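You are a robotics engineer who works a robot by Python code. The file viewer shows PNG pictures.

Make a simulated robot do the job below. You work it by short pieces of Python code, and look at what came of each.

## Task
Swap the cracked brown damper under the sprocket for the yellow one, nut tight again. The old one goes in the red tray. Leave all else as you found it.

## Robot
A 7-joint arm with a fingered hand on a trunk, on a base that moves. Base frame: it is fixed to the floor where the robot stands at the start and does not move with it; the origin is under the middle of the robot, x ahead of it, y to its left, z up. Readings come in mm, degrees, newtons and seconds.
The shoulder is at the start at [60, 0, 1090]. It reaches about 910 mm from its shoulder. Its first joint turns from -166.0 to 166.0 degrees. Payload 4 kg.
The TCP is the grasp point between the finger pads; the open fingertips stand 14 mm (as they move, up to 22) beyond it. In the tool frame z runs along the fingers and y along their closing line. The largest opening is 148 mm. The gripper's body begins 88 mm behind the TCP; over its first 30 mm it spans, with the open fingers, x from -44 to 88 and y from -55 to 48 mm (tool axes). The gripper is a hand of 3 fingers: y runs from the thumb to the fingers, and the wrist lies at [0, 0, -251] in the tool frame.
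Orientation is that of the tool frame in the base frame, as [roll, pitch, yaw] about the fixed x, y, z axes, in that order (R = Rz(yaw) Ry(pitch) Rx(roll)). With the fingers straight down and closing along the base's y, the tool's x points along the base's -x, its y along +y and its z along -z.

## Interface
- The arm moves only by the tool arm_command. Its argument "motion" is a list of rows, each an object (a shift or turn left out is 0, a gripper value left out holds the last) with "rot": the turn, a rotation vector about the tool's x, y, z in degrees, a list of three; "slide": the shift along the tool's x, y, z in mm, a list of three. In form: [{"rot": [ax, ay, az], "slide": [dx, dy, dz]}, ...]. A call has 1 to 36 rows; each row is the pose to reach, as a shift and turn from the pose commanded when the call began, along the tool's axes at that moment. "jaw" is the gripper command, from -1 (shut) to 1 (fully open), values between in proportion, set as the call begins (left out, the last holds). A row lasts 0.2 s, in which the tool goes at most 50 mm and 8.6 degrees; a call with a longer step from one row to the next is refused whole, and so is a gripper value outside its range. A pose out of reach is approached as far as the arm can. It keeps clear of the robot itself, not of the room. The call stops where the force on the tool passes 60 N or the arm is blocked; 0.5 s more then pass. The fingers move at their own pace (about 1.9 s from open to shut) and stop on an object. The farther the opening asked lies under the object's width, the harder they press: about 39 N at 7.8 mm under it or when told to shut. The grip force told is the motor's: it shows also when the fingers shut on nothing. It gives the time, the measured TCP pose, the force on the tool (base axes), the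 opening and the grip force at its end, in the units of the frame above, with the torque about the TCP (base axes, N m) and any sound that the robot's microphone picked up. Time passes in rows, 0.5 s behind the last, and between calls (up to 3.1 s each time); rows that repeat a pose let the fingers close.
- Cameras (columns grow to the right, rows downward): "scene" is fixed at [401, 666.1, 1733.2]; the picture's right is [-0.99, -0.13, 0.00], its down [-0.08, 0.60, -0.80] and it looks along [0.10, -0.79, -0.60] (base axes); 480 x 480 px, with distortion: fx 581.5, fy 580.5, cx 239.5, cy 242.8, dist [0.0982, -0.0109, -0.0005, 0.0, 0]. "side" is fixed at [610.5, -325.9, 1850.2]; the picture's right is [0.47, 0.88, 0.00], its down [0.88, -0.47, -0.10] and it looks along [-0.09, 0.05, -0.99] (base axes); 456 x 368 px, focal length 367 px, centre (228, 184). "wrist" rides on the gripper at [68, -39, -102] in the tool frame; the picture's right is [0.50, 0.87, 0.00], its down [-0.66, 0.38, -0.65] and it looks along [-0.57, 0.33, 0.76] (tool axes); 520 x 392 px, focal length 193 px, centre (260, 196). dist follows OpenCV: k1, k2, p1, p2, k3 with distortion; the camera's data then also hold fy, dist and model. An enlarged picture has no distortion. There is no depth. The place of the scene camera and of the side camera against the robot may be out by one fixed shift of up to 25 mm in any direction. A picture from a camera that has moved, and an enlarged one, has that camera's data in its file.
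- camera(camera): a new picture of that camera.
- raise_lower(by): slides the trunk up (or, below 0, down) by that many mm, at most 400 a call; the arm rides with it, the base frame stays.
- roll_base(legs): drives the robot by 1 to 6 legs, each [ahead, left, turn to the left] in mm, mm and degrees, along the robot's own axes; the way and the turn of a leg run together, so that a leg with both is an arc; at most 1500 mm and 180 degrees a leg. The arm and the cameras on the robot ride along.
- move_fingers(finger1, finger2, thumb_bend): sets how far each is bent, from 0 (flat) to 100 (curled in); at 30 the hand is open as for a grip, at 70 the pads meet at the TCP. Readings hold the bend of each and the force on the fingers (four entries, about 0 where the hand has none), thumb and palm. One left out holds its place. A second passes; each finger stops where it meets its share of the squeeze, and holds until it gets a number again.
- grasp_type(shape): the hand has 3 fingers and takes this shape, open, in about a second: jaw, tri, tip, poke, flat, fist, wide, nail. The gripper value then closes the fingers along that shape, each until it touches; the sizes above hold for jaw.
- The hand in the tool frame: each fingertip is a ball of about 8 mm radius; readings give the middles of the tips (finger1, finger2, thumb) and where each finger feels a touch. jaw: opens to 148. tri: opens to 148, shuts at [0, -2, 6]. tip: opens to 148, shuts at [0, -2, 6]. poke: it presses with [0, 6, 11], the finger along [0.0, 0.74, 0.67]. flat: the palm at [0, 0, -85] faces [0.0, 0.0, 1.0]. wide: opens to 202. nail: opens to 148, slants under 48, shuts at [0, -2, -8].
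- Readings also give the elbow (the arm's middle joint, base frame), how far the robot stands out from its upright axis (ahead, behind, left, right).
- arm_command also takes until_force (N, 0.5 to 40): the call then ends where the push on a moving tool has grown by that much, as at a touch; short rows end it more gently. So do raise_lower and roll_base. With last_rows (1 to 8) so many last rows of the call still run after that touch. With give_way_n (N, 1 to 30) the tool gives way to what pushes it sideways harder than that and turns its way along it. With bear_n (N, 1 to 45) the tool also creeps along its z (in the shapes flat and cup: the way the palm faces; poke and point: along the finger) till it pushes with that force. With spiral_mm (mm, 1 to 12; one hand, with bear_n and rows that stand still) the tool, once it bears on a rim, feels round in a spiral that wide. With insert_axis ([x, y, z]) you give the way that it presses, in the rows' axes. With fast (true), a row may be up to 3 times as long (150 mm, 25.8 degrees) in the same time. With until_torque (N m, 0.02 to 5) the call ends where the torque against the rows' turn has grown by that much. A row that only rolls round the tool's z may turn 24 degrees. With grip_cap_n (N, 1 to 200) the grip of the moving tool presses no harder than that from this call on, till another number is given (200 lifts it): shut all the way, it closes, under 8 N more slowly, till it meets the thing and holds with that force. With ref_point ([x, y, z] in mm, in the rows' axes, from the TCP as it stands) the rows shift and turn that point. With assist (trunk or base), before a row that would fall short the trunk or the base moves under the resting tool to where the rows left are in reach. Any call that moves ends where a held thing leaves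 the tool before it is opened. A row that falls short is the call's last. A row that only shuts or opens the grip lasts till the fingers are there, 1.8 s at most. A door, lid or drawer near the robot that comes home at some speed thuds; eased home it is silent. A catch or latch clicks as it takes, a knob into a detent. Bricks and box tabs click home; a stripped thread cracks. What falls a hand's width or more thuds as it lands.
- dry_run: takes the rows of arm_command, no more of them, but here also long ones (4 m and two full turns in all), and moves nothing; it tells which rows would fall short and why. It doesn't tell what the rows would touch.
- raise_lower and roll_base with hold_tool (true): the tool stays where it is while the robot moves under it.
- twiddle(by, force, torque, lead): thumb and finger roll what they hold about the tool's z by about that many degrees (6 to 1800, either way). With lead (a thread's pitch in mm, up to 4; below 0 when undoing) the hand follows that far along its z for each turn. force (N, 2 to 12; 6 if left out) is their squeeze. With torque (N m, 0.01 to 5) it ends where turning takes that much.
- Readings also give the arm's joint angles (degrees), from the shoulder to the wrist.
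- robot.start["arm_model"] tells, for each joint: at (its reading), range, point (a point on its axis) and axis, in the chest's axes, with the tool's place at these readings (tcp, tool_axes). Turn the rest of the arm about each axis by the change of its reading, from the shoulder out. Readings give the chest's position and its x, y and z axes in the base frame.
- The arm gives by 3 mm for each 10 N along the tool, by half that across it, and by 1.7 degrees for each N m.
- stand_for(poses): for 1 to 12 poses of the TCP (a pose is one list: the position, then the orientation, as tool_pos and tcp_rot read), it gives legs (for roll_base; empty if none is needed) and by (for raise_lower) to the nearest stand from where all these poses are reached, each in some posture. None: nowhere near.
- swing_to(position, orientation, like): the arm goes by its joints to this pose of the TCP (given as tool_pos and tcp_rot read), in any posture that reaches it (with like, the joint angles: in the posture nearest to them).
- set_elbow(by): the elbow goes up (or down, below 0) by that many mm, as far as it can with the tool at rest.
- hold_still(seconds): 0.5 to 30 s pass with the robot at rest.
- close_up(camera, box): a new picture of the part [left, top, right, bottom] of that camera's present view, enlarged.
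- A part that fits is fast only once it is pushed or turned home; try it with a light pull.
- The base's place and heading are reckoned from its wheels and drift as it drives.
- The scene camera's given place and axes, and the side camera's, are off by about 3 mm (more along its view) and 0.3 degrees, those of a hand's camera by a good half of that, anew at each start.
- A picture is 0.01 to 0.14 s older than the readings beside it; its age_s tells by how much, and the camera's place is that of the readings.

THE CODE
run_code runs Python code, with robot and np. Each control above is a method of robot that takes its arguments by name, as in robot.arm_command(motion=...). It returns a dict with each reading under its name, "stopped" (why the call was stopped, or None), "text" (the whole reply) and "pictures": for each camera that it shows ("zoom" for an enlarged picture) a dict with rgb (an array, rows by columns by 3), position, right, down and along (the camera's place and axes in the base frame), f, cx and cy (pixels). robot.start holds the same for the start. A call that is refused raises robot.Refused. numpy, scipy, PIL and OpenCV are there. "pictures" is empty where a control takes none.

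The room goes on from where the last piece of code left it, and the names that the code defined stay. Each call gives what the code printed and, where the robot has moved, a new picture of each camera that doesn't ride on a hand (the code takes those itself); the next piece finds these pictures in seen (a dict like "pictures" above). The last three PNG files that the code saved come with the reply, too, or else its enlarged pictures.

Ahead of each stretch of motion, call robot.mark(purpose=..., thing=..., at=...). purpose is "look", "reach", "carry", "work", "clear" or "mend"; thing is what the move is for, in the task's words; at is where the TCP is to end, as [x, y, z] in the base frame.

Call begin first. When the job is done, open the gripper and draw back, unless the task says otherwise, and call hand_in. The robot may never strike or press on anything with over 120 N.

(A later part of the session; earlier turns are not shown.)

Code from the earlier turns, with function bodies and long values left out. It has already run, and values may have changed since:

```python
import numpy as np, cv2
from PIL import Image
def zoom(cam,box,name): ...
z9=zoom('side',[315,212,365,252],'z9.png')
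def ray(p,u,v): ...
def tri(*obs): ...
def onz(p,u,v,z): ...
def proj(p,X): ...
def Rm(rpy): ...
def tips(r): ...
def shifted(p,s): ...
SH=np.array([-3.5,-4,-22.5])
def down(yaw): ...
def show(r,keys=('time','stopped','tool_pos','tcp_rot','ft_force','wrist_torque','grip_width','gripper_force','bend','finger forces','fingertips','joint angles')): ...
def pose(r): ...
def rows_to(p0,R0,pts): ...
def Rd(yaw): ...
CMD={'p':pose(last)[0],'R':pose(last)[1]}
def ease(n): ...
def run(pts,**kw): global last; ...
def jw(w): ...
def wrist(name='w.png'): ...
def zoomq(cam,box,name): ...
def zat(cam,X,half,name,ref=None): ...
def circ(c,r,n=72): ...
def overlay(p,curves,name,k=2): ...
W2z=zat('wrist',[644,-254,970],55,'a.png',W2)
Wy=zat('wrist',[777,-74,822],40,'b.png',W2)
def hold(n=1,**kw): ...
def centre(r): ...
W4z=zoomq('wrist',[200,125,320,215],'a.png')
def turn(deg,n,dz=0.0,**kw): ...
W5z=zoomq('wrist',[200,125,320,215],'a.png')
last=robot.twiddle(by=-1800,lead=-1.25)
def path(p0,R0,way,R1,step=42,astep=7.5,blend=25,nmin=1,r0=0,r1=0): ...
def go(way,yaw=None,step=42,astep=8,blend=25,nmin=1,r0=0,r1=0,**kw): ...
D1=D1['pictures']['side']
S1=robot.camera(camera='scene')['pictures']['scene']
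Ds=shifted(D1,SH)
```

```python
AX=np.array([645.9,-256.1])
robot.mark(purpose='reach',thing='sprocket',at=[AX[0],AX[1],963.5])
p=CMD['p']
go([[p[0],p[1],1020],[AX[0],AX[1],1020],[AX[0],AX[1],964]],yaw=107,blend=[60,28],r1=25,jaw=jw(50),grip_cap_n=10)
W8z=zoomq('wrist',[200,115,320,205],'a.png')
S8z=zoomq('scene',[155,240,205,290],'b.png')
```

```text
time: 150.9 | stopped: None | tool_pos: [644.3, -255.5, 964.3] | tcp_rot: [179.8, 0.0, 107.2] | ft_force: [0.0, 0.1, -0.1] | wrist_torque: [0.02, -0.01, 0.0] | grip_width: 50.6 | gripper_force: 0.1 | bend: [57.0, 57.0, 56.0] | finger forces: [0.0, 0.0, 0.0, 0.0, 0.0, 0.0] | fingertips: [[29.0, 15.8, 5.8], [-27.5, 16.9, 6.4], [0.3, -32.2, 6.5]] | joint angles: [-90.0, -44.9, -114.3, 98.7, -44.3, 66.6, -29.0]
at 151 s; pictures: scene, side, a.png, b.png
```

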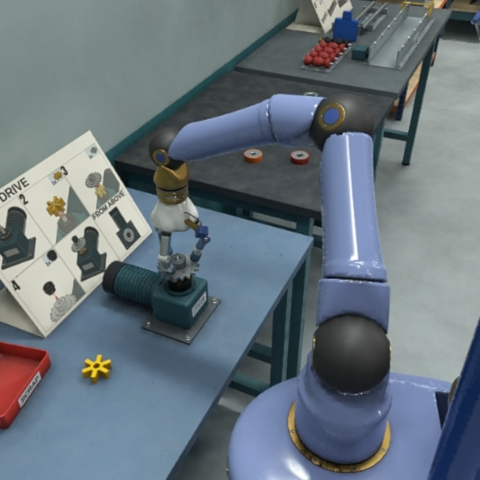

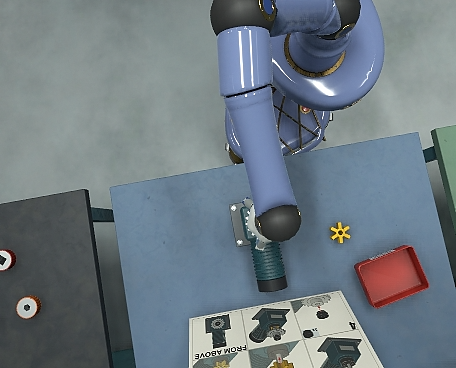

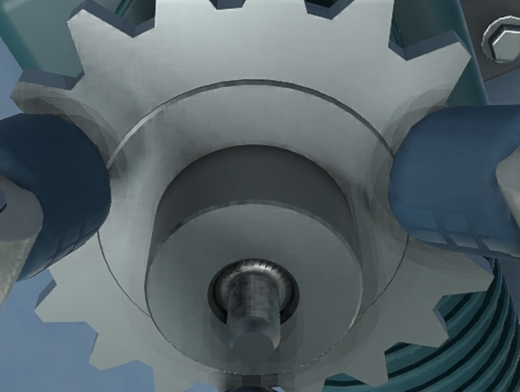

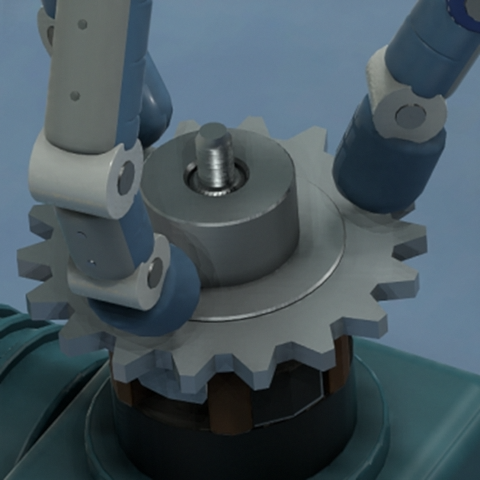

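```python
run([(CMD['p']+[1.2,-0.4,-0.3],CMD['R'])]*5,jaw=-1,grip_cap_n=10)
print(last['text']);print(centre(last))
W9z=zoomq('wrist',[200,115,320,205],'a.png')
S9z=zoomq('scene',[155,240,205,290],'b.png')
G_spr=last
```

```text
time: 152.4 | stopped: None | tool_pos: [647.4, -257.2, 963.2] | tcp_rot: [179.9, 0.0, 107.2] | ft_force: [-0.7, -1.0, -0.4] | wrist_torque: [0.02, 0.02, 0.02] | grip_width: 31.2 | gripper_force: 10.2 | bend: [62.0, 63.0, 61.0] | finger forces: [4.8, 5.5, 0.1, 0.0, 6.5, 0.0] | fingertips: [[19.9, 11.4, 5.6], [-18.8, 11.2, 4.9], [0.4, -23.6, 6.0]] | joint angles: [-90.2, -44.9, -114.3, 98.5, -44.3, 66.7, -29.0]
time: 152.4
tool_pos: [647.4, -257.2, 963.2]
tcp_rot: [179.9, 0.0, 107.2]
ft_force: [-0.7, -1.0, -0.4]
mean force: [-0.25, -0.15, 0.17]
wrist_torque: [0.02, 0.02, 0.02]
grip_width: 31.2
gripper_force: 10.2
shape: tip
bend: [62.0, 63.0, 61.0]
finger forces: [4.8, 5.5, 0.1, 0.0, 6.5, 0.0]
fingertips: [[19.9, 11.4, 5.6], [-18.8, 11.2, 4.9], [0.4, -23.6, 6.0]]
touch: [[15.5, 8.9, 5.3], [-14.6, 8.2, 5.5], [0.6, -17.2, 6.3]]
joint angles: [-90.2, -44.9, -114.3, 98.5, -44.3, 66.7, -29.0]
elbow: [347.5, -166.2, 1318.9]
joints allow a turn about the tool's z of: [220.0, -160.0]
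trunk travel left (down, up): [-525.0, 65.0]
robot x, y, heading: [255.2, 77.5, -0.5]
stands out: [445.0, 343.0, 314.0, 385.0]
chest position: [258.1, 79.4, 1089.4]
chest axes: [[1.0, -0.0071, 0.0], [0.0071, 1.0, 0.0002], [0.0, -0.0002, 1.0]]
(array([ 0.61, -0.79,  5.5 ]), np.float64(22.814760944412658), array([ 646.48, -256.84,  957.7 ]))
at 152 s; pictures: scene, side, a.png, b.png
```

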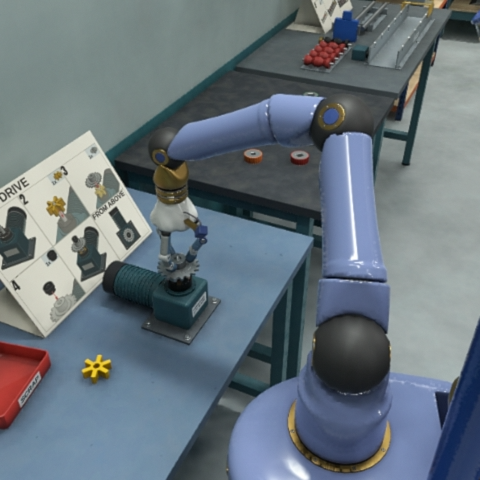

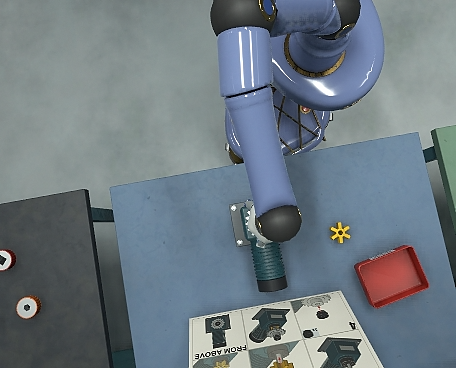

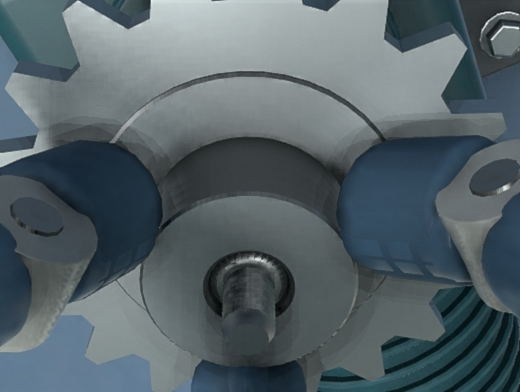

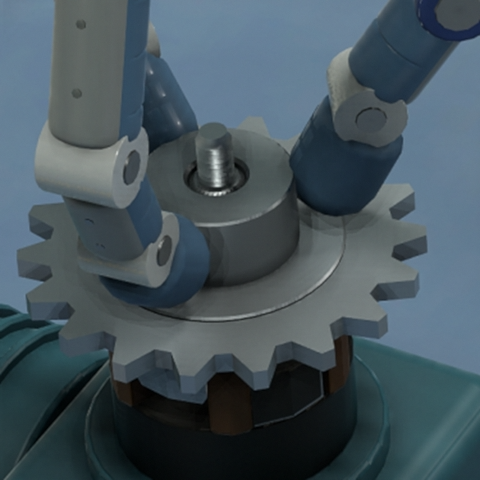

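```python
robot.mark(purpose='carry',thing='sprocket off the shaft',at=[AX[0],AX[1],1000])
SPR_CMD=(CMD['p'].copy(),CMD['R'].copy())
p=CMD['p']
go([[p[0],p[1],p[2]+36]],step=6,until_force=14)
print(last['text']);print(centre(last))
Wz=zoomq('wrist',[200,115,320,205],'a.png')
Sz=zoomq('scene',[150,230,210,300],'b.png')
```

```text
time: 154.6 | stopped: None | tool_pos: [648.7, -257.1, 1001.0] | tcp_rot: [179.8, 0.1, 107.3] | ft_force: [-0.1, -0.8, -5.0] | wrist_torque: [0.01, 0.0, -0.01] | grip_width: 30.4 | gripper_force: 10.0 | bend: [62.0, 63.0, 62.0] | finger forces: [7.6, 9.0, 0.0, 0.1, 8.4, 0.1] | fingertips: [[19.9, 11.4, 5.6], [-18.0, 10.1, 4.6], [-0.4, -21.6, 6.3]] | joint angles: [-89.2, -42.7, -111.4, 95.4, -41.6, 71.3, -30.8]
time: 154.6
tool_pos: [648.7, -257.1, 1001.0]
tcp_rot: [179.8, 0.1, 107.3]
ft_force: [-0.1, -0.8, -5.0]
wrist_torque: [0.01, 0.0, -0.01]
grip_width: 30.4
gripper_force: 10.0
shape: tip
bend: [62.0, 63.0, 62.0]
finger forces: [7.6, 9.0, 0.0, 0.1, 8.4, 0.1]
fingertips: [[19.9, 11.4, 5.6], [-18.0, 10.1, 4.6], [-0.4, -21.6, 6.3]]
touch: [[15.3, 9.8, 4.6], [-13.9, 8.3, 4.7], [0.1, -17.0, 6.9]]
joint angles: [-89.2, -42.7, -111.4, 95.4, -41.6, 71.3, -30.8]
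elbow: [343.7, -159.5, 1326.3]
joints allow a turn about the tool's z of: [220.0, -160.0]
trunk travel left (down, up): [-525.0, 65.0]
robot x, y, heading: [255.2, 77.5, -0.5]
stands out: [447.0, 343.0, 314.0, 385.0]
chest position: [258.4, 79.3, 1089.4]
chest axes: [[1.0, -0.007, -0.0002], [0.007, 1.0, 0.0002], [0.0002, -0.0002, 1.0]]
(array([1.32, 0.09, 5.5 ]), np.float64(21.75612720818739), array([ 648.41, -255.82,  995.5 ]))
at 155 s; pictures: scene, side, a.png, b.png
```

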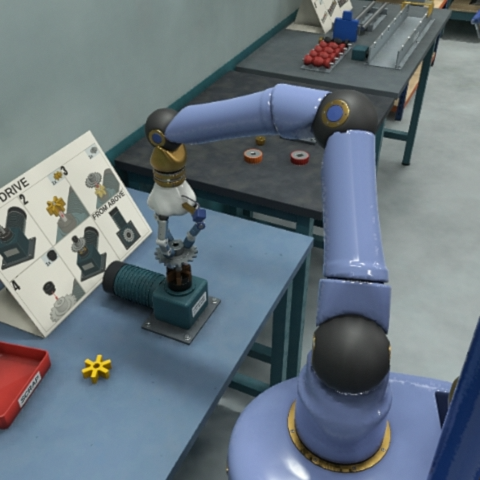

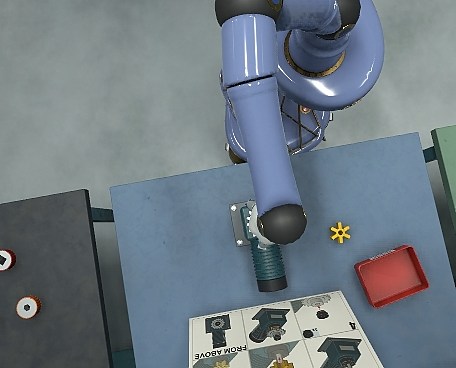

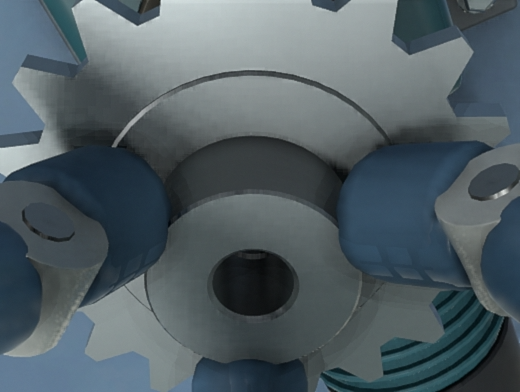

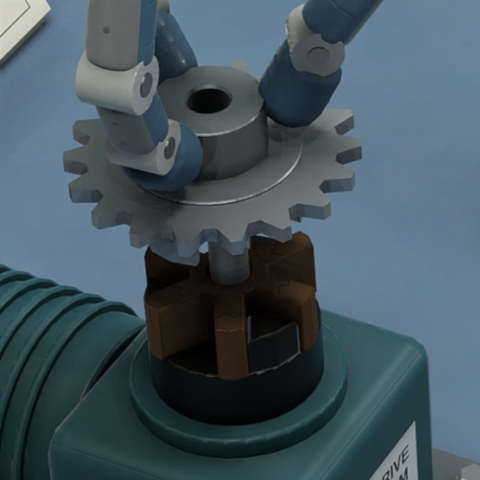

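```python
SP=np.array([652,-92.])
robot.mark(purpose='carry',thing='sprocket to the table',at=[SP[0],SP[1],849])
p=CMD['p']
go([[p[0],p[1],1055],[SP[0],SP[1],1040],[SP[0],SP[1],862]],step=30,blend=[22,60])
print(centre(last))
Wz=zoomq('wrist',[200,115,320,205],'a.png')
Sz=zat('scene',[SP[0],SP[1],840],35,'b.png')
Dold=zoomq('side',[243,202,283,238],'c.png')
```

```text
time: 158.4 | stopped: None | tool_pos: [653.4, -94.4, 862.9] | tcp_rot: [179.9, -0.1, 107.3] | ft_force: [0.1, -0.2, -3.8] | wrist_torque: [0.0, 0.01, 0.0] | grip_width: 30.5 | gripper_force: 9.9 | bend: [62.0, 63.0, 62.0] | finger forces: [8.3, 8.6, 0.0, 0.0, 7.9, 0.1] | fingertips: [[20.4, 13.6, 5.7], [-18.2, 11.5, 6.0], [-0.4, -21.6, 6.3]] | joint angles: [-106.6, -41.7, -123.1, 123.0, -52.3, 44.5, 0.6]
(array([1.73, 0.88, 6.  ]), np.float64(22.585162839849495), array([653.74, -92.47, 856.9 ]))
at 158 s; pictures: scene, side, a.png, b.png, c.png
```

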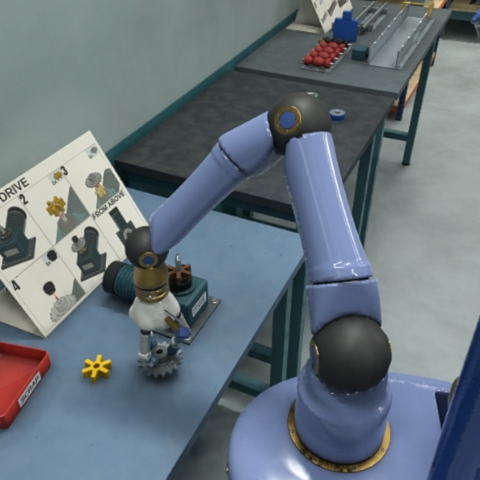

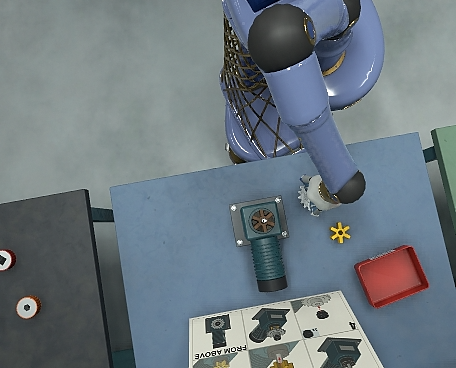

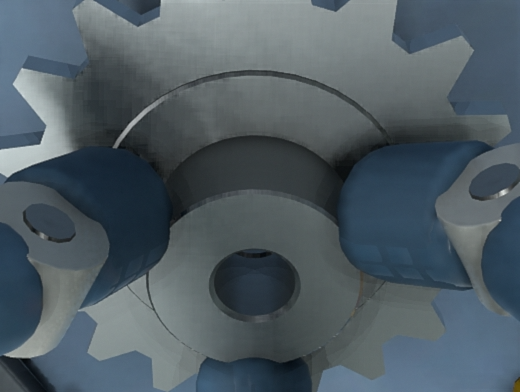

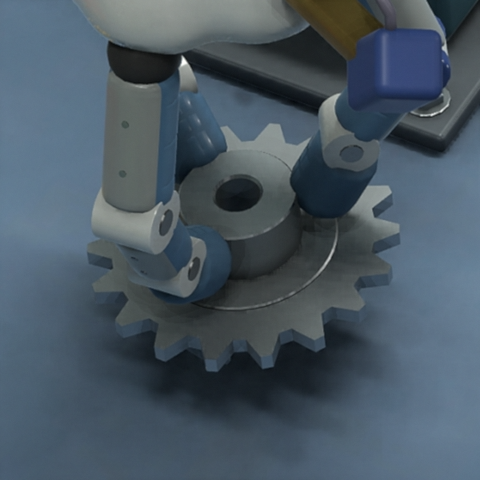

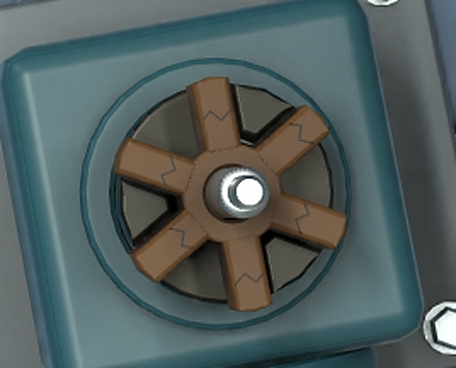

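```python
p=CMD['p']
go([[p[0],p[1],838]],step=3,until_force=3)
print(last['text']);print(centre(last))
Sz=zat('scene',[SP[0],SP[1],840],35,'b.png')
Wz=zoomq('wrist',[200,115,320,205],'a.png')
# arm angles from masks
def arm_angle(p,mask,c,z,r0=15,r1=26):
    v,u=np.nonzero(mask)
    d=np.array(p['along'])[None]+((u-p['cx'])/p['f'])[:,None]*p['right']+((v-p['cy'])/p['f'])[:,None]*p['down']
    X=p['position']+d*((z-p['position'][2])/d[:,2])[:,None]
    q=X[:,:2]-np.array(c)[:2];r=np.hypot(*q.T);m=(r>r0)&(r<r1);a=np.arctan2(q[m,1],q[m,0])
    return np.degrees(np.angle(np.exp(6j*a).sum()))/6%60
Dz=shifted(Dold,SH);rgb=Dold['rgb'].astype(int)
m=(rgb[...,0]-rgb[...,2]>35)&(rgb[...,0]>110)
c=onz(Dz,231,194,933);print(c,arm_angle(Dz,m,c,933))
for u,v in [(208,79),(317,119),(344,231),(250,309),(146,268),(120,156)]:
    q=onz(Dz,u,v,933)-c;print(np.degrees(np.arctan2(q[1],q[0])).round(1),np.hypot(q[0],q[1]).round(1))
Dy=shifted(z9,SH);cy=onz(Dy,234.5,190,823.5);print(cy)
for u,v in [(224,99),(306,140),(316,231),(240,284),(158,243),(150,151)]:
    q=onz(Dy,u,v,823.5)-cy;print(np.degrees(np.arctan2(q[1],q[0])).round(1),np.hypot(q[0],q[1]).round(1))
```

```text
time: 160.7 | stopped: stopped in row 9: the force on the tool changed by as much as was asked; the commanded pose now lies on the row's line, as far along as the tool got | tool_pos: [652.0, -91.1, 845.8] | tcp_rot: [179.9, -0.1, 107.3] | ft_force: [-0.3, -0.3, -2.9] | wrist_torque: [-0.05, -0.03, -0.03] | grip_width: 30.8 | gripper_force: 10.4 | bend: [62.0, 63.0, 62.0] | finger forces: [8.6, 8.9, 0.0, 0.0, 8.3, 0.0] | fingertips: [[19.9, 13.3, 5.1], [-18.2, 11.5, 6.0], [0.1, -20.9, 5.2]] | joint angles: [-109.1, -42.7, -126.4, 123.7, -54.5, 41.9, 2.5]
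time: 160.7
tool_pos: [652.0, -91.1, 845.8]
tcp_rot: [179.9, -0.1, 107.3]
ft_force: [-0.3, -0.3, -2.9]
wrist_torque: [-0.05, -0.03, -0.03]
grip_width: 30.8
gripper_force: 10.4
shape: tip
bend: [62.0, 63.0, 62.0]
finger forces: [8.6, 8.9, 0.0, 0.0, 8.3, 0.0]
fingertips: [[19.9, 13.3, 5.1], [-18.2, 11.5, 6.0], [0.1, -20.9, 5.2]]
touch: [[15.0, 9.9, 5.0], [-13.6, 8.1, 5.4], [-0.4, -17.2, 5.2]]
joint angles: [-109.1, -42.7, -126.4, 123.7, -54.5, 41.9, 2.5]
elbow: [421.8, -141.0, 1320.4]
joints allow a turn about the tool's z of: [180.0, -190.0]
trunk travel left (down, up): [-525.0, 65.0]
robot x, y, heading: [255.2, 77.5, -0.5]
stands out: [451.0, 343.0, 314.0, 302.0]
chest position: [258.3, 79.4, 1090.0]
chest axes: [[1.0, -0.0071, -0.0002], [0.0071, 1.0, 0.0001], [0.0002, -0.0001, 1.0]]
stopped in row 9: the force on the tool changed by as much as was asked; the commanded pose now lies on the row's line, as far along as the tool got
(array([1.38, 1.19, 5.43]), np.float64(22.12780284756401), array([652.73, -89.42, 840.37]))
[ 645.37 -253.38  933.  ] 42.57596897998214
162.9 27.7
102.8 27.2
44.0 28.1
-19.1 27.4
-77.3 26.7
-136.8 27.7
[776.14 -73.63 823.5 ]
156.9 27.0
96.2 26.3
35.2 26.7
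-26.4 27.6
-84.0 28.0
-142.9 27.3
at 161 s; pictures: scene, side, b.png, a.png
```

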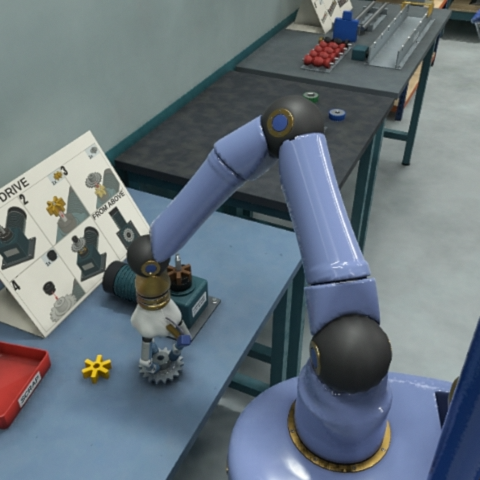

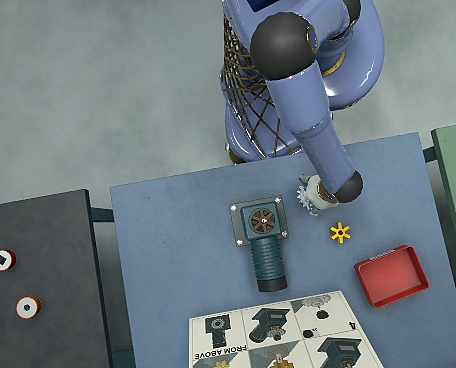

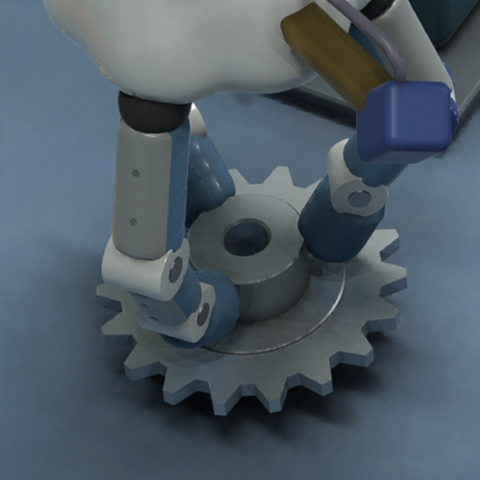

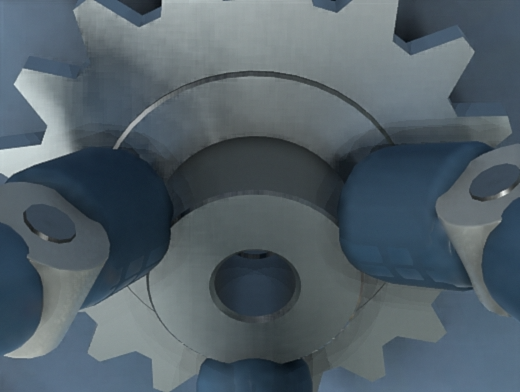

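```python
SPR_PARK=(pose(last)[0].copy(),pose(last)[1].copy())
robot.mark(purpose='clear',thing='sprocket',at=[SP[0],SP[1],846])
run([(CMD['p']+[0,0,-0.5],CMD['R'])]*2,jaw=jw(60))
robot.mark(purpose='reach',thing='cracked brown damper',at=[AX[0],AX[1],960])
AX=np.array([646.4,-256.3])
p=CMD['p']
go([[p[0],p[1],1020],[AX[0],AX[1],1020],[AX[0],AX[1],965]],yaw=102.7,blend=[60,28],r0=25,r1=25,jaw=jw(66))
Wa=zoomq('wrist',[190,95,330,200],'a.png')
Sa=zoomq('scene',[152,240,208,296],'b.png')
Dspr=zat('side',[SP[0],SP[1],830],28,'c.png')
```

```text
time: 162.2 | stopped: None | tool_pos: [652.0, -91.1, 845.5] | tcp_rot: [179.9, -0.1, 107.3] | ft_force: [-0.3, 0.6, -0.5] | wrist_torque: [0.01, 0.05, 0.02] | grip_width: 59.4 | gripper_force: 0.0 | bend: [54.0, 54.0, 54.0] | finger forces: [0.0, 0.0, 0.0, 0.0, 0.1, 0.1] | fingertips: [[32.0, 18.5, 5.6], [-33.3, 18.7, 6.0], [0.0, -37.9, 6.0]] | joint angles: [-109.1, -42.8, -126.4, 123.6, -54.5, 41.9, 2.6]
time: 165.0 | stopped: None | tool_pos: [648.2, -257.2, 964.5] | tcp_rot: [-179.9, 0.0, 102.3] | ft_force: [0.1, -0.4, 0.2] | wrist_torque: [-0.02, 0.0, 0.03] | grip_width: 65.4 | gripper_force: 0.0 | bend: [52.0, 52.0, 52.0] | finger forces: [0.0, 0.0, 0.0, 0.0, 0.1, 0.1] | fingertips: [[35.2, 19.6, 5.8], [-36.0, 20.9, 5.6], [-0.9, -41.5, 5.0]] | joint angles: [-91.0, -44.4, -115.5, 98.0, -43.5, 66.6, -24.7]
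at 165 s; pictures: scene, side, a.png, b.png, c.png
```

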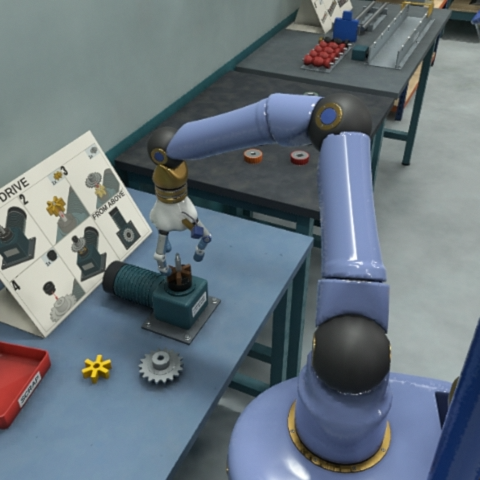

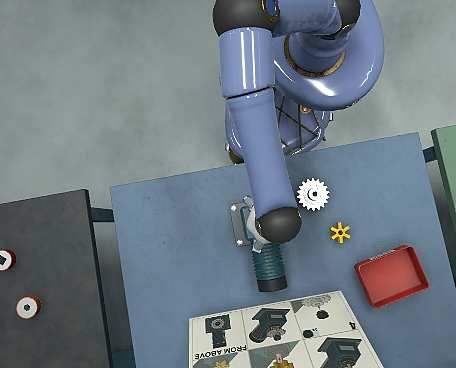

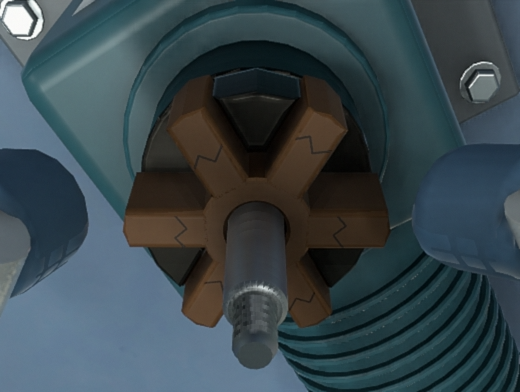

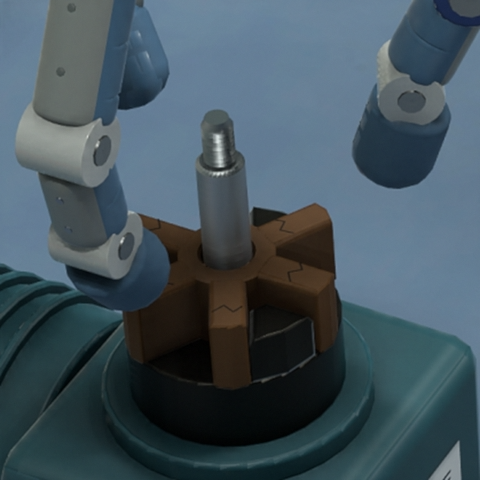

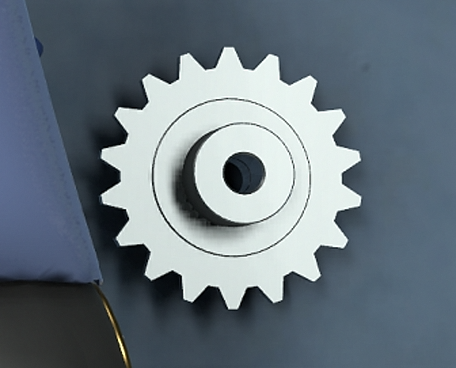

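```python
robot.mark(purpose='reach',thing='cracked brown damper',at=[AX[0],AX[1],933])
go([[AX[0]-0.6,AX[1]+0.3,933]],yaw=102.9,step=12)
hold(6,jaw=-1,grip_cap_n=7)
print(last['text']);print(centre(last))
Wb=zoomq('wrist',[190,115,330,220],'a.png')
Sb=zoomq('scene',[152,245,208,301],'b.png')
```

```text
time: 166.2 | stopped: None | tool_pos: [644.5, -256.0, 933.7] | tcp_rot: [-179.9, 0.0, 102.8] | ft_force: [-0.2, 0.1, 1.1] | wrist_torque: [-0.03, 0.02, 0.01] | grip_width: 65.4 | gripper_force: 0.2 | bend: [52.0, 52.0, 52.0] | finger forces: [0.0, 0.1, 0.0, 0.0, 0.0, 0.0] | fingertips: [[35.2, 19.6, 5.8], [-36.0, 20.9, 5.6], [-0.9, -41.5, 5.0]] | joint angles: [-92.2, -46.0, -118.5, 100.5, -45.5, 62.4, -23.8]
time: 168.8 | stopped: None | tool_pos: [644.7, -256.1, 933.6] | tcp_rot: [180.0, 0.1, 102.7] | ft_force: [0.7, -0.1, 0.5] | wrist_torque: [0.0, -0.01, -0.01] | grip_width: 26.9 | gripper_force: 6.7 | bend: [63.0, 63.0, 62.0] | finger forces: [6.1, 5.8, 0.0, 0.0, 5.5, 0.1] | fingertips: [[17.3, 11.3, 5.5], [-19.3, 11.2, 6.2], [0.5, -20.2, 6.0]] | joint angles: [-92.2, -45.9, -118.5, 100.5, -45.5, 62.4, -23.7]
time: 168.8
tool_pos: [644.7, -256.1, 933.6]
tcp_rot: [180.0, 0.1, 102.7]
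ft_force: [0.7, -0.1, 0.5]
mean force: [0.45, 0.33, 0.22]
wrist_torque: [0.0, -0.01, -0.01]
grip_width: 26.9
gripper_force: 6.7
shape: tip
bend: [63.0, 63.0, 62.0]
finger forces: [6.1, 5.8, 0.0, 0.0, 5.5, 0.1]
fingertips: [[17.3, 11.3, 5.5], [-19.3, 11.2, 6.2], [0.5, -20.2, 6.0]]
touch: [[15.9, 8.9, 5.9], [-16.5, 8.9, 6.3], [-0.7, -18.1, 6.0]]
joint angles: [-92.2, -45.9, -118.5, 100.5, -45.5, 62.4, -23.7]
elbow: [354.6, -174.2, 1309.6]
joints allow a turn about the tool's z of: [210.0, -160.0]
trunk travel left (down, up): [-525.0, 65.0]
robot x, y, heading: [255.2, 77.5, -0.5]
stands out: [441.0, 343.0, 314.0, 385.0]
chest position: [258.3, 79.5, 1089.5]
chest axes: [[1.0, -0.0071, -0.0002], [0.0071, 1.0, 0.0], [0.0002, 0.0, 1.0]]
(array([-0.97,  0.81,  5.9 ]), np.float64(21.066248832268016), array([ 645.71, -256.88,  927.7 ]))
at 169 s; pictures: scene, side, a.png, b.png
```

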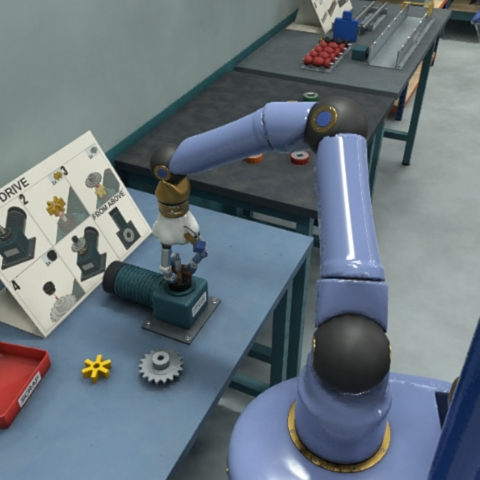

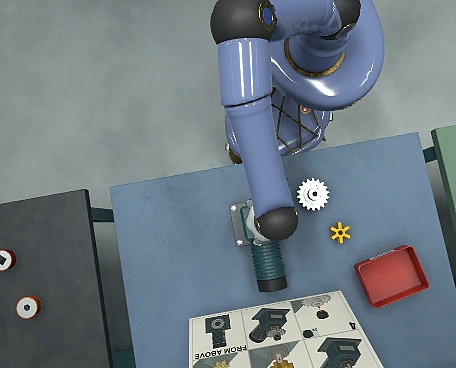

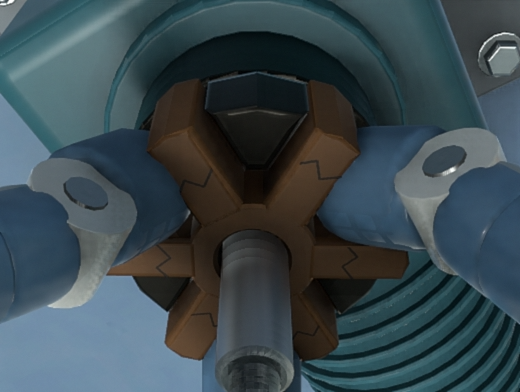

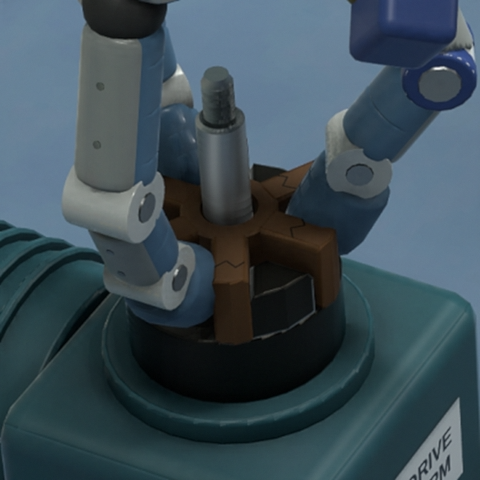

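```python
OLD=dict(cmd=CMD['p'].copy(),meas=last)
robot.mark(purpose='carry',thing='cracked brown damper off the shaft',at=[AX[0],AX[1],1005])
p=CMD['p']
go([[p[0]+0.4,p[1]-0.2,1006]],step=7,until_force=12)
print(last['text']);print(centre(last))
Wc=zoomq('wrist',[190,115,330,220],'a.png')
Sc=zoomq('scene',[145,225,215,295],'b.png')
```

```text
time: 172.7 | stopped: None | tool_pos: [646.1, -256.9, 1007.9] | tcp_rot: [180.0, 0.1, 102.8] | ft_force: [0.2, 0.2, 0.0] | wrist_torque: [-0.02, 0.01, -0.02] | grip_width: 26.8 | gripper_force: 7.1 | bend: [63.0, 63.0, 62.0] | finger forces: [7.2, 6.6, 0.0, 0.0, 7.9, 0.0] | fingertips: [[18.2, 9.3, 5.9], [-18.5, 9.9, 5.5], [0.5, -20.2, 6.0]] | joint angles: [-89.5, -41.1, -112.4, 95.1, -39.9, 71.6, -27.6]
time: 172.7
tool_pos: [646.1, -256.9, 1007.9]
tcp_rot: [180.0, 0.1, 102.8]
ft_force: [0.2, 0.2, 0.0]
wrist_torque: [-0.02, 0.01, -0.02]
grip_width: 26.8
gripper_force: 7.1
shape: tip
bend: [63.0, 63.0, 62.0]
finger forces: [7.2, 6.6, 0.0, 0.0, 7.9, 0.0]
fingertips: [[18.2, 9.3, 5.9], [-18.5, 9.9, 5.5], [0.5, -20.2, 6.0]]
touch: [[16.6, 7.9, 5.8], [-16.4, 8.0, 5.4], [0.0, -18.3, 5.4]]
joint angles: [-89.5, -41.1, -112.4, 95.1, -39.9, 71.6, -27.6]
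elbow: [349.2, -150.3, 1336.3]
joints allow a turn about the tool's z of: [210.0, -160.0]
trunk travel left (down, up): [-525.0, 65.0]
robot x, y, heading: [255.2, 77.5, -0.5]
stands out: [442.0, 343.0, 314.0, 386.0]
chest position: [258.2, 79.4, 1089.5]
chest axes: [[1.0, -0.0071, -0.0001], [0.0071, 1.0, 0.0001], [0.0001, -0.0001, 1.0]]
(array([-0.3 ,  0.34,  5.8 ]), np.float64(20.55645211792293), array([ 646.5 , -257.13, 1002.1 ]))
at 173 s; pictures: scene, side, a.png, b.png
```

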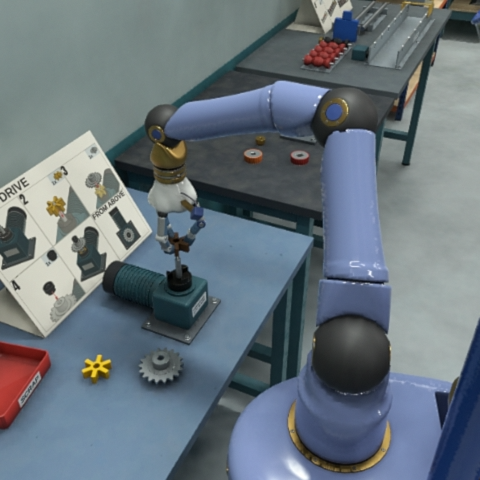

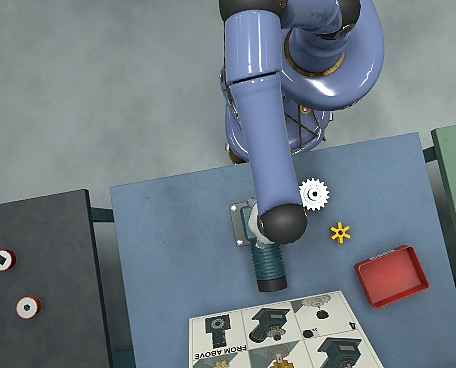

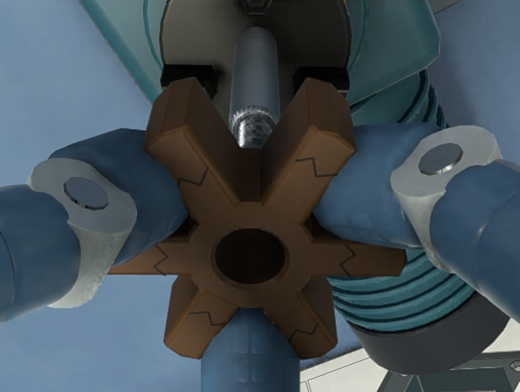

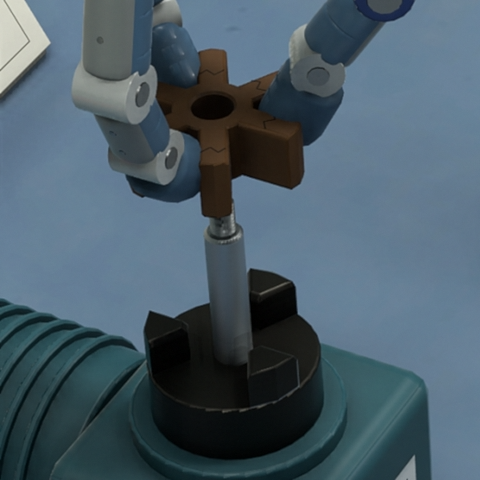

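```python
OLD_UP=dict(cmd=CMD['p'].copy(),meas=last,W=Wc,S=Sc)
TR=np.array([937,-13.])
robot.mark(purpose='carry',thing='cracked brown damper to the red tray',at=[TR[0],TR[1],828])
p=CMD['p']
way=[[p[0]+40,p[1]+45,1020],[TR[0],TR[1],930],[TR[0],TR[1],842]]
pts=path(p,CMD['R'],way,Rd(108),42,8,[30,55])
d=robot.dry_run(motion=rows_to(p,CMD['R'],pts+[(np.r_[TR,820],Rd(108))]))['text'];print(d)
if 'every row' in d:
    run(pts)
    Wd=wrist()
    Sd=zoomq('scene',[0,320,100,420],'b.png')
    Dh=zoomq('side',[243,202,283,238],'c.png')
```

```text
every row is in reach
fingertips at the last pose, as now bent (base frame): [[941.0, 5.0, 815.0], [953.0, -30.0, 815.0], [917.0, -22.0, 815.0]]
time: 176.4 | stopped: None | tool_pos: [936.9, -15.4, 841.0] | tcp_rot: [-179.9, -0.1, 107.4] | ft_force: [-0.7, 0.3, 0.6] | wrist_torque: [-0.03, -0.01, -0.06] | grip_width: 26.8 | gripper_force: 7.3 | bend: [63.0, 63.0, 62.0] | finger forces: [8.3, 7.1, 0.0, 0.0, 8.6, 0.1] | fingertips: [[18.2, 9.3, 5.9], [-18.5, 9.9, 5.5], [0.5, -20.2, 6.0]] | joint angles: [-151.5, -74.8, -125.0, 50.9, -54.9, 74.6, -5.1]
at 176 s; pictures: scene, side, w.png, b.png, c.png
```

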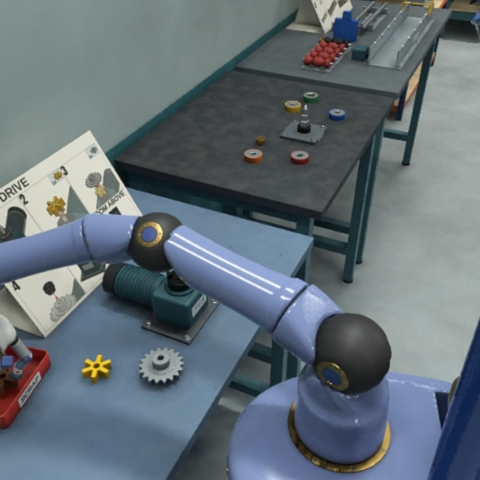

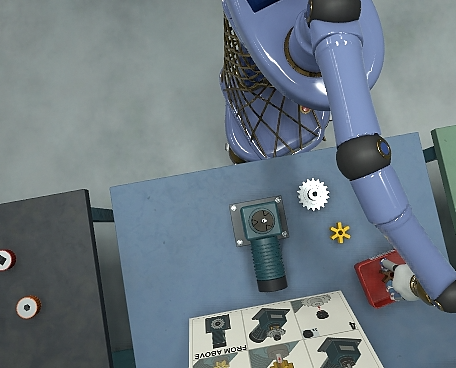

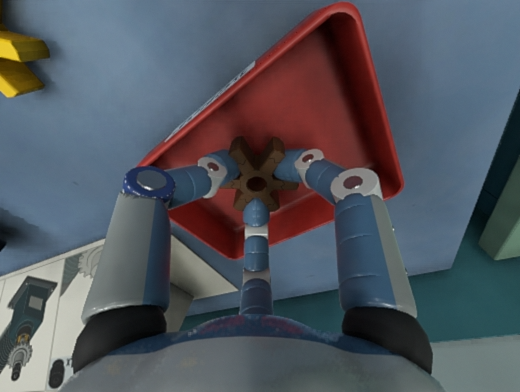

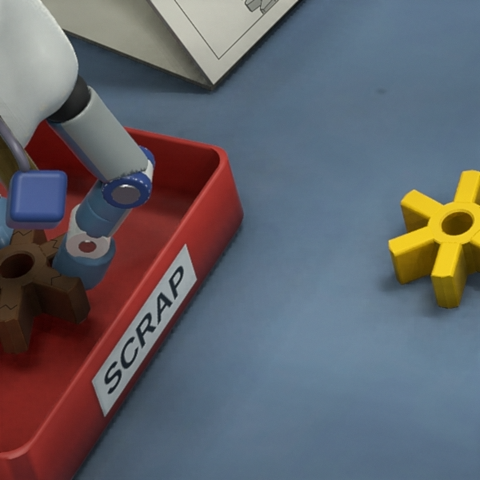

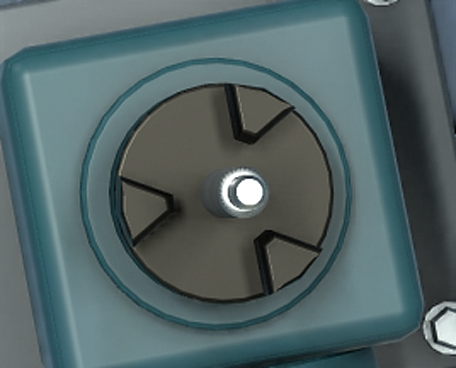

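```python
p=CMD['p']
go([[p[0]+3,p[1]+1,820]],step=3,until_force=2.5)
if last['stopped'] and 'force' in last['stopped']:
    robot.mark(purpose='clear',thing='cracked brown damper',at=list(CMD['p']))
    hold(1,jaw=jw(38))
    Wd=wrist('a.png')
    YP=np.array([778.0,-76.8])
    robot.mark(purpose='reach',thing='yellow damper',at=[YP[0],YP[1],850])
    p=CMD['p']
    go([[p[0],p[1],890],[YP[0],YP[1],890],[YP[0],YP[1],856]],yaw=96,blend=[25,25],r0=30,r1=10)
    We=zoomq('wrist',[190,95,330,200],'b.png')
    Se=zoomq('scene',[0,320,130,440],'c.png')
```

```text
time: 178.8 | stopped: stopped in row 10: the force on the tool changed by as much as was asked; the commanded pose now lies on the row's line, as far along as the tool got | tool_pos: [941.2, -16.1, 825.3] | tcp_rot: [-179.9, -0.1, 107.5] | ft_force: [-0.6, -0.3, -0.3] | wrist_torque: [-0.05, 0.0, 0.0] | grip_width: 26.4 | gripper_force: 7.1 | bend: [63.0, 63.0, 62.0] | finger forces: [8.8, 7.2, 0.1, 0.0, 9.0, 0.0] | fingertips: [[18.2, 9.3, 5.9], [-17.8, 9.3, 6.9], [0.5, -20.2, 6.0]] | joint angles: [-152.4, -76.8, -125.4, 49.1, -55.6, 73.8, -5.6]
time: 180.2 | stopped: None | tool_pos: [941.3, -14.7, 825.2] | tcp_rot: [-180.0, -0.1, 107.5] | ft_force: [0.0, -0.1, -0.4] | wrist_torque: [-0.02, 0.0, 0.03] | grip_width: 38.3 | gripper_force: 0.1 | bend: [59.0, 59.0, 60.0] | finger forces: [0.0, 0.0, 0.0, 0.0, 0.0, 0.1] | fingertips: [[24.1, 14.0, 6.4], [-24.1, 12.9, 5.2], [-0.2, -27.0, 5.6]] | joint angles: [-152.4, -76.8, -125.4, 49.2, -55.6, 73.8, -5.5]
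time: 182.4 | stopped: None | tool_pos: [774.8, -75.7, 857.3] | tcp_rot: [179.8, 0.2, 96.1] | ft_force: [-0.2, 0.2, 0.7] | wrist_torque: [0.01, 0.0, -0.01] | grip_width: 38.1 | gripper_force: 0.0 | bend: [59.0, 60.0, 60.0] | finger forces: [0.1, 0.1, 0.0, 0.1, 0.0, 0.0] | fingertips: [[24.1, 14.0, 6.4], [-23.3, 14.0, 6.3], [-0.2, -27.0, 5.6]] | joint angles: [-123.1, -55.2, -123.7, 99.4, -54.9, 57.0, 14.6]
at 182 s; pictures: scene, side, a.png, b.png, c.png
```

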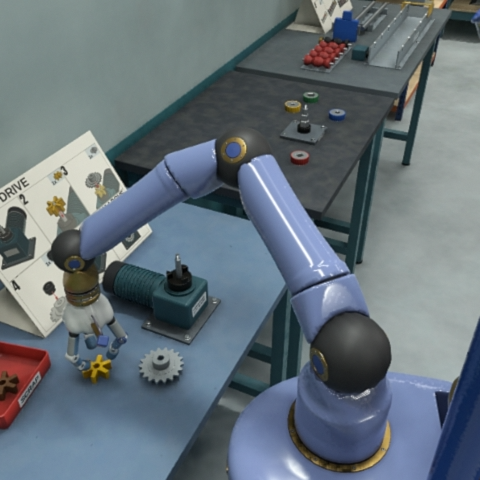

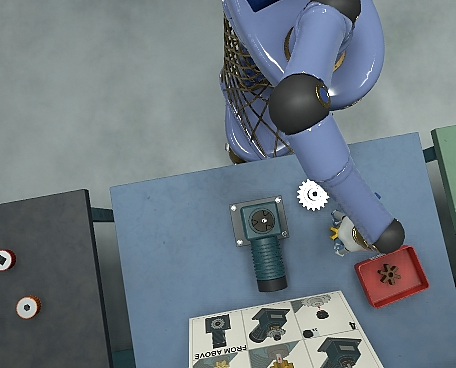

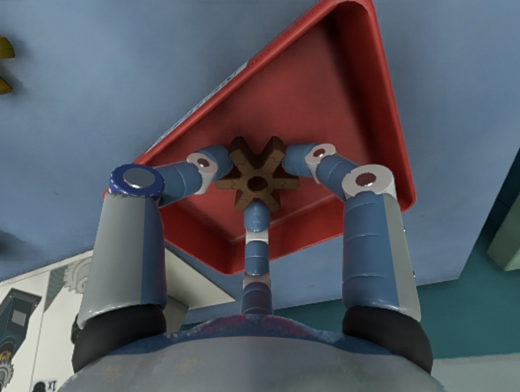

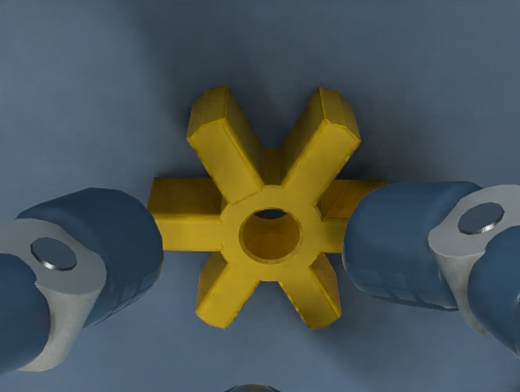

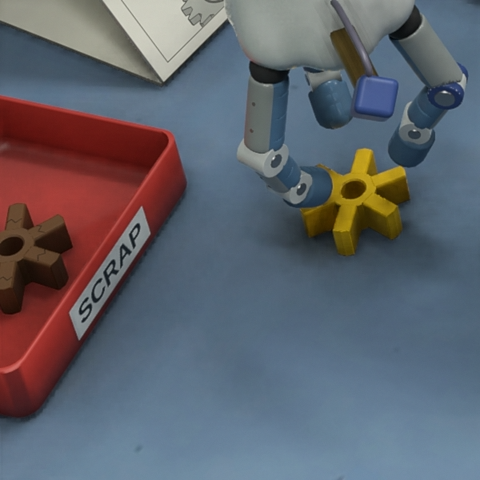

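```python
def wc(p,dr=2.8,dd=0.0,da=0.0):
    q=dict(p);q['position']=np.array(p['position'])+dr*np.array(p['right'])+dd*np.array(p['down'])+da*np.array(p['along']);return q
obs=[(W2z,246.3,245.8,983),(W4z,249,252,983),(W5z,252,258,983),(W8z,254,290,963),(W8z,254,342,975.5),(W9z,249,284,963),(Wa,257,225,933),(Wa,255,350,975.5),(Wb,252,258,933)]
for p,u,v,z in obs: print(onz(wc(p),u,v,z))
print('yellow',onz(wc(We),270,236,823),onz(wc(We),270,236,821))
for u,v in [(208,124),(339,130),(324,326),(213,324)]:
    c=onz(wc(We),270,236,823);q=onz(wc(We),u,v,823)-c;print(np.degrees(np.arctan2(q[1],q[0])).round(1),np.hypot(q[0],q[1]).round(1))
print(tri((wc(We),270,236),(wc(Wy),233,219)))
print(CMD)
```

```text
[ 646.83 -256.28  983.  ]
[ 646.2 -255.   983. ]
[ 647.74 -255.83  983.  ]
[ 646.6 -256.8  963. ]
[ 646.58 -256.77  975.5 ]
[ 646.42 -254.93  963.  ]
[ 647.08 -253.53  933.  ]
[ 646.72 -253.44  975.5 ]
[ 645.93 -256.44  933.  ]
yellow [779.66 -74.38 823.  ] [780.37 -75.3  821.  ]
152.5 27.6
96.7 27.0
-25.6 27.8
-83.2 27.4
(array([781.21, -76.24, 819.11]), [0.17, 0.17])
{'p': array([778. , -76.8, 856. ]), 'R': array([[-0.1 ,  0.99,  0.  ],
       [ 0.99,  0.1 ,  0.  ],
       [-0.  ,  0.  , -1.  ]])}
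at 182 s; pictures: none, as the robot has not moved
```

```python
robot.mark(purpose='reach',thing='yellow damper',at=[780.5,-75.5,823])
go([[782,-76,845],[782,-76,823]],yaw=95.5,step=10,blend=8,jaw=jw(54))
hold(4,jaw=-1,grip_cap_n=7)
print(last['text']);print(centre(last))
Wg=zoomq('wrist',[190,115,330,220],'a.png')
Sg=zat('scene',[780,-76,825],30,'b.png')
```

```text
time: 183.7 | stopped: None | tool_pos: [779.9, -75.3, 823.3] | tcp_rot: [179.9, 0.3, 95.7] | ft_force: [0.2, 0.0, -0.2] | wrist_torque: [0.01, 0.01, 0.01] | grip_width: 53.8 | gripper_force: 0.0 | bend: [55.0, 56.0, 55.0] | finger forces: [0.1, 0.1, 0.1, 0.0, 0.1, 0.0] | fingertips: [[30.6, 17.6, 5.1], [-30.2, 17.8, 6.2], [-0.3, -35.7, 6.5]] | joint angles: [-125.6, -58.9, -126.6, 98.1, -57.8, 54.7, 16.7]
time: 185.6 | stopped: None | tool_pos: [780.0, -75.2, 823.4] | tcp_rot: [179.9, 0.3, 95.7] | ft_force: [-0.1, -0.2, 0.8] | wrist_torque: [0.03, 0.0, 0.0] | grip_width: 25.3 | gripper_force: 5.1 | bend: [65.0, 64.0, 63.0] | finger forces: [4.1, 3.0, 0.0, 0.0, 2.6, 0.1] | fingertips: [[16.1, 8.9, 5.2], [-17.4, 9.1, 4.2], [0.5, -19.2, 5.1]] | joint angles: [-125.6, -58.9, -126.6, 98.2, -57.8, 54.7, 16.7]
time: 185.6
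tool_pos: [780.0, -75.2, 823.4]
tcp_rot: [179.9, 0.3, 95.7]
ft_force: [-0.1, -0.2, 0.8]
mean force: [-0.01, -0.11, -0.02]
wrist_torque: [0.03, 0.0, 0.0]
grip_width: 25.3
gripper_force: 5.1
shape: tip
bend: [65.0, 64.0, 63.0]
finger forces: [4.1, 3.0, 0.0, 0.0, 2.6, 0.1]
fingertips: [[16.1, 8.9, 5.2], [-17.4, 9.1, 4.2], [0.5, -19.2, 5.1]]
touch: [[14.4, 8.2, 6.8], [-14.6, 8.9, 6.3], [1.1, -17.0, 4.9]]
joint angles: [-125.6, -58.9, -126.6, 98.2, -57.8, 54.7, 16.7]
elbow: [512.7, -148.0, 1246.4]
joints allow a turn about the tool's z of: [170.0, -190.0]
trunk travel left (down, up): [-525.0, 65.0]
robot x, y, heading: [255.2, 77.5, -0.5]
stands out: [578.0, 343.0, 314.0, 305.0]
chest position: [256.4, 79.9, 1089.5]
chest axes: [[1.0, -0.0071, -0.0001], [0.0071, 1.0, 0.0], [0.0001, 0.0, 1.0]]
(array([-0.7 , -0.15,  4.83]), np.float64(19.087064837052726), array([779.93, -75.94, 818.57]))
at 186 s; pictures: scene, side, a.png, b.png
```

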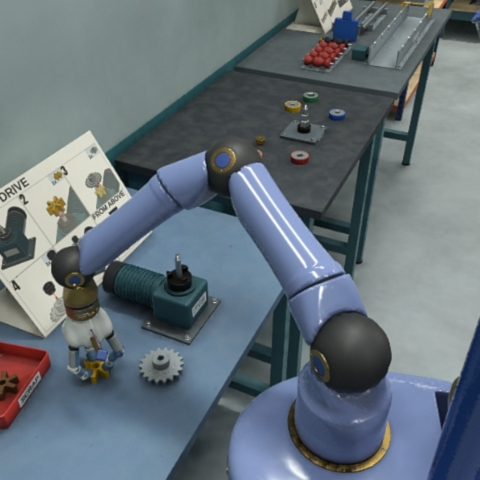

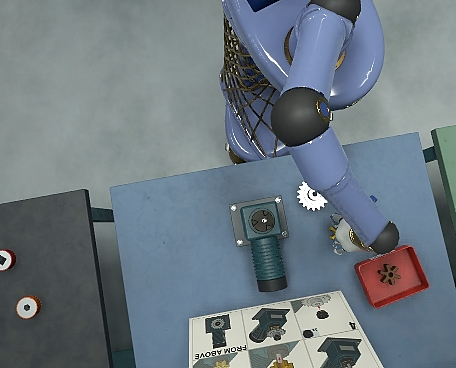

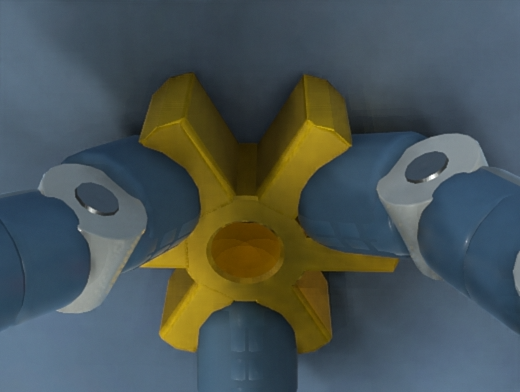

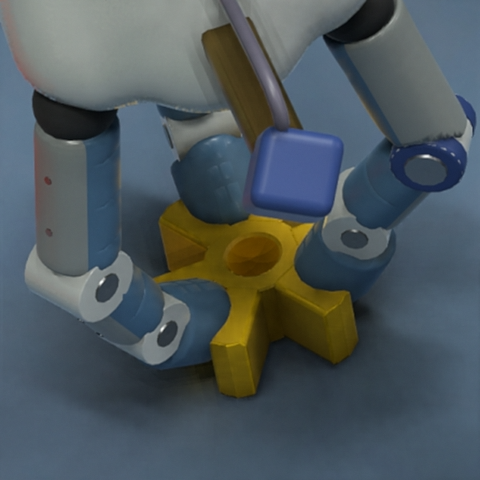

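```python
robot.mark(purpose='carry',thing='yellow damper to the shaft',at=[646.3,-256.3,1003])
p=CMD['p']
go([[p[0],p[1],1030],[645.8,-256.8,1030],[645.8,-256.8,1004]],yaw=102.8,step=30,blend=[80,18],r0=20,r1=20)
print(centre(last))
Wh=zoomq('wrist',[190,115,330,220],'a.png')
Sh=zoomq('scene',[145,225,215,295],'b.png')
print(OLD_UP['cmd'],OLD_UP['meas']['tool_pos'])
```

```text
time: 190.0 | stopped: None | tool_pos: [642.6, -256.0, 1003.5] | tcp_rot: [180.0, 0.0, 102.9] | ft_force: [-0.6, 0.4, -0.3] | wrist_torque: [-0.03, -0.04, 0.01] | grip_width: 23.0 | gripper_force: 4.9 | bend: [64.0, 64.0, 64.0] | finger forces: [6.1, 5.5, 0.0, 0.0, 3.8, 0.0] | fingertips: [[15.7, 9.2, 6.2], [-17.4, 9.1, 4.2], [-0.3, -18.5, 4.2]] | joint angles: [-86.6, -45.2, -106.4, 96.0, -45.1, 74.0, -24.1]
(array([-0.82,  0.27,  4.87]), np.float64(18.78042619917172), array([ 643.05, -256.74,  998.63]))
[ 646.2 -256.2 1006. ] [646.1, -256.9, 1007.9]
at 190 s; pictures: scene, side, a.png, b.png
```

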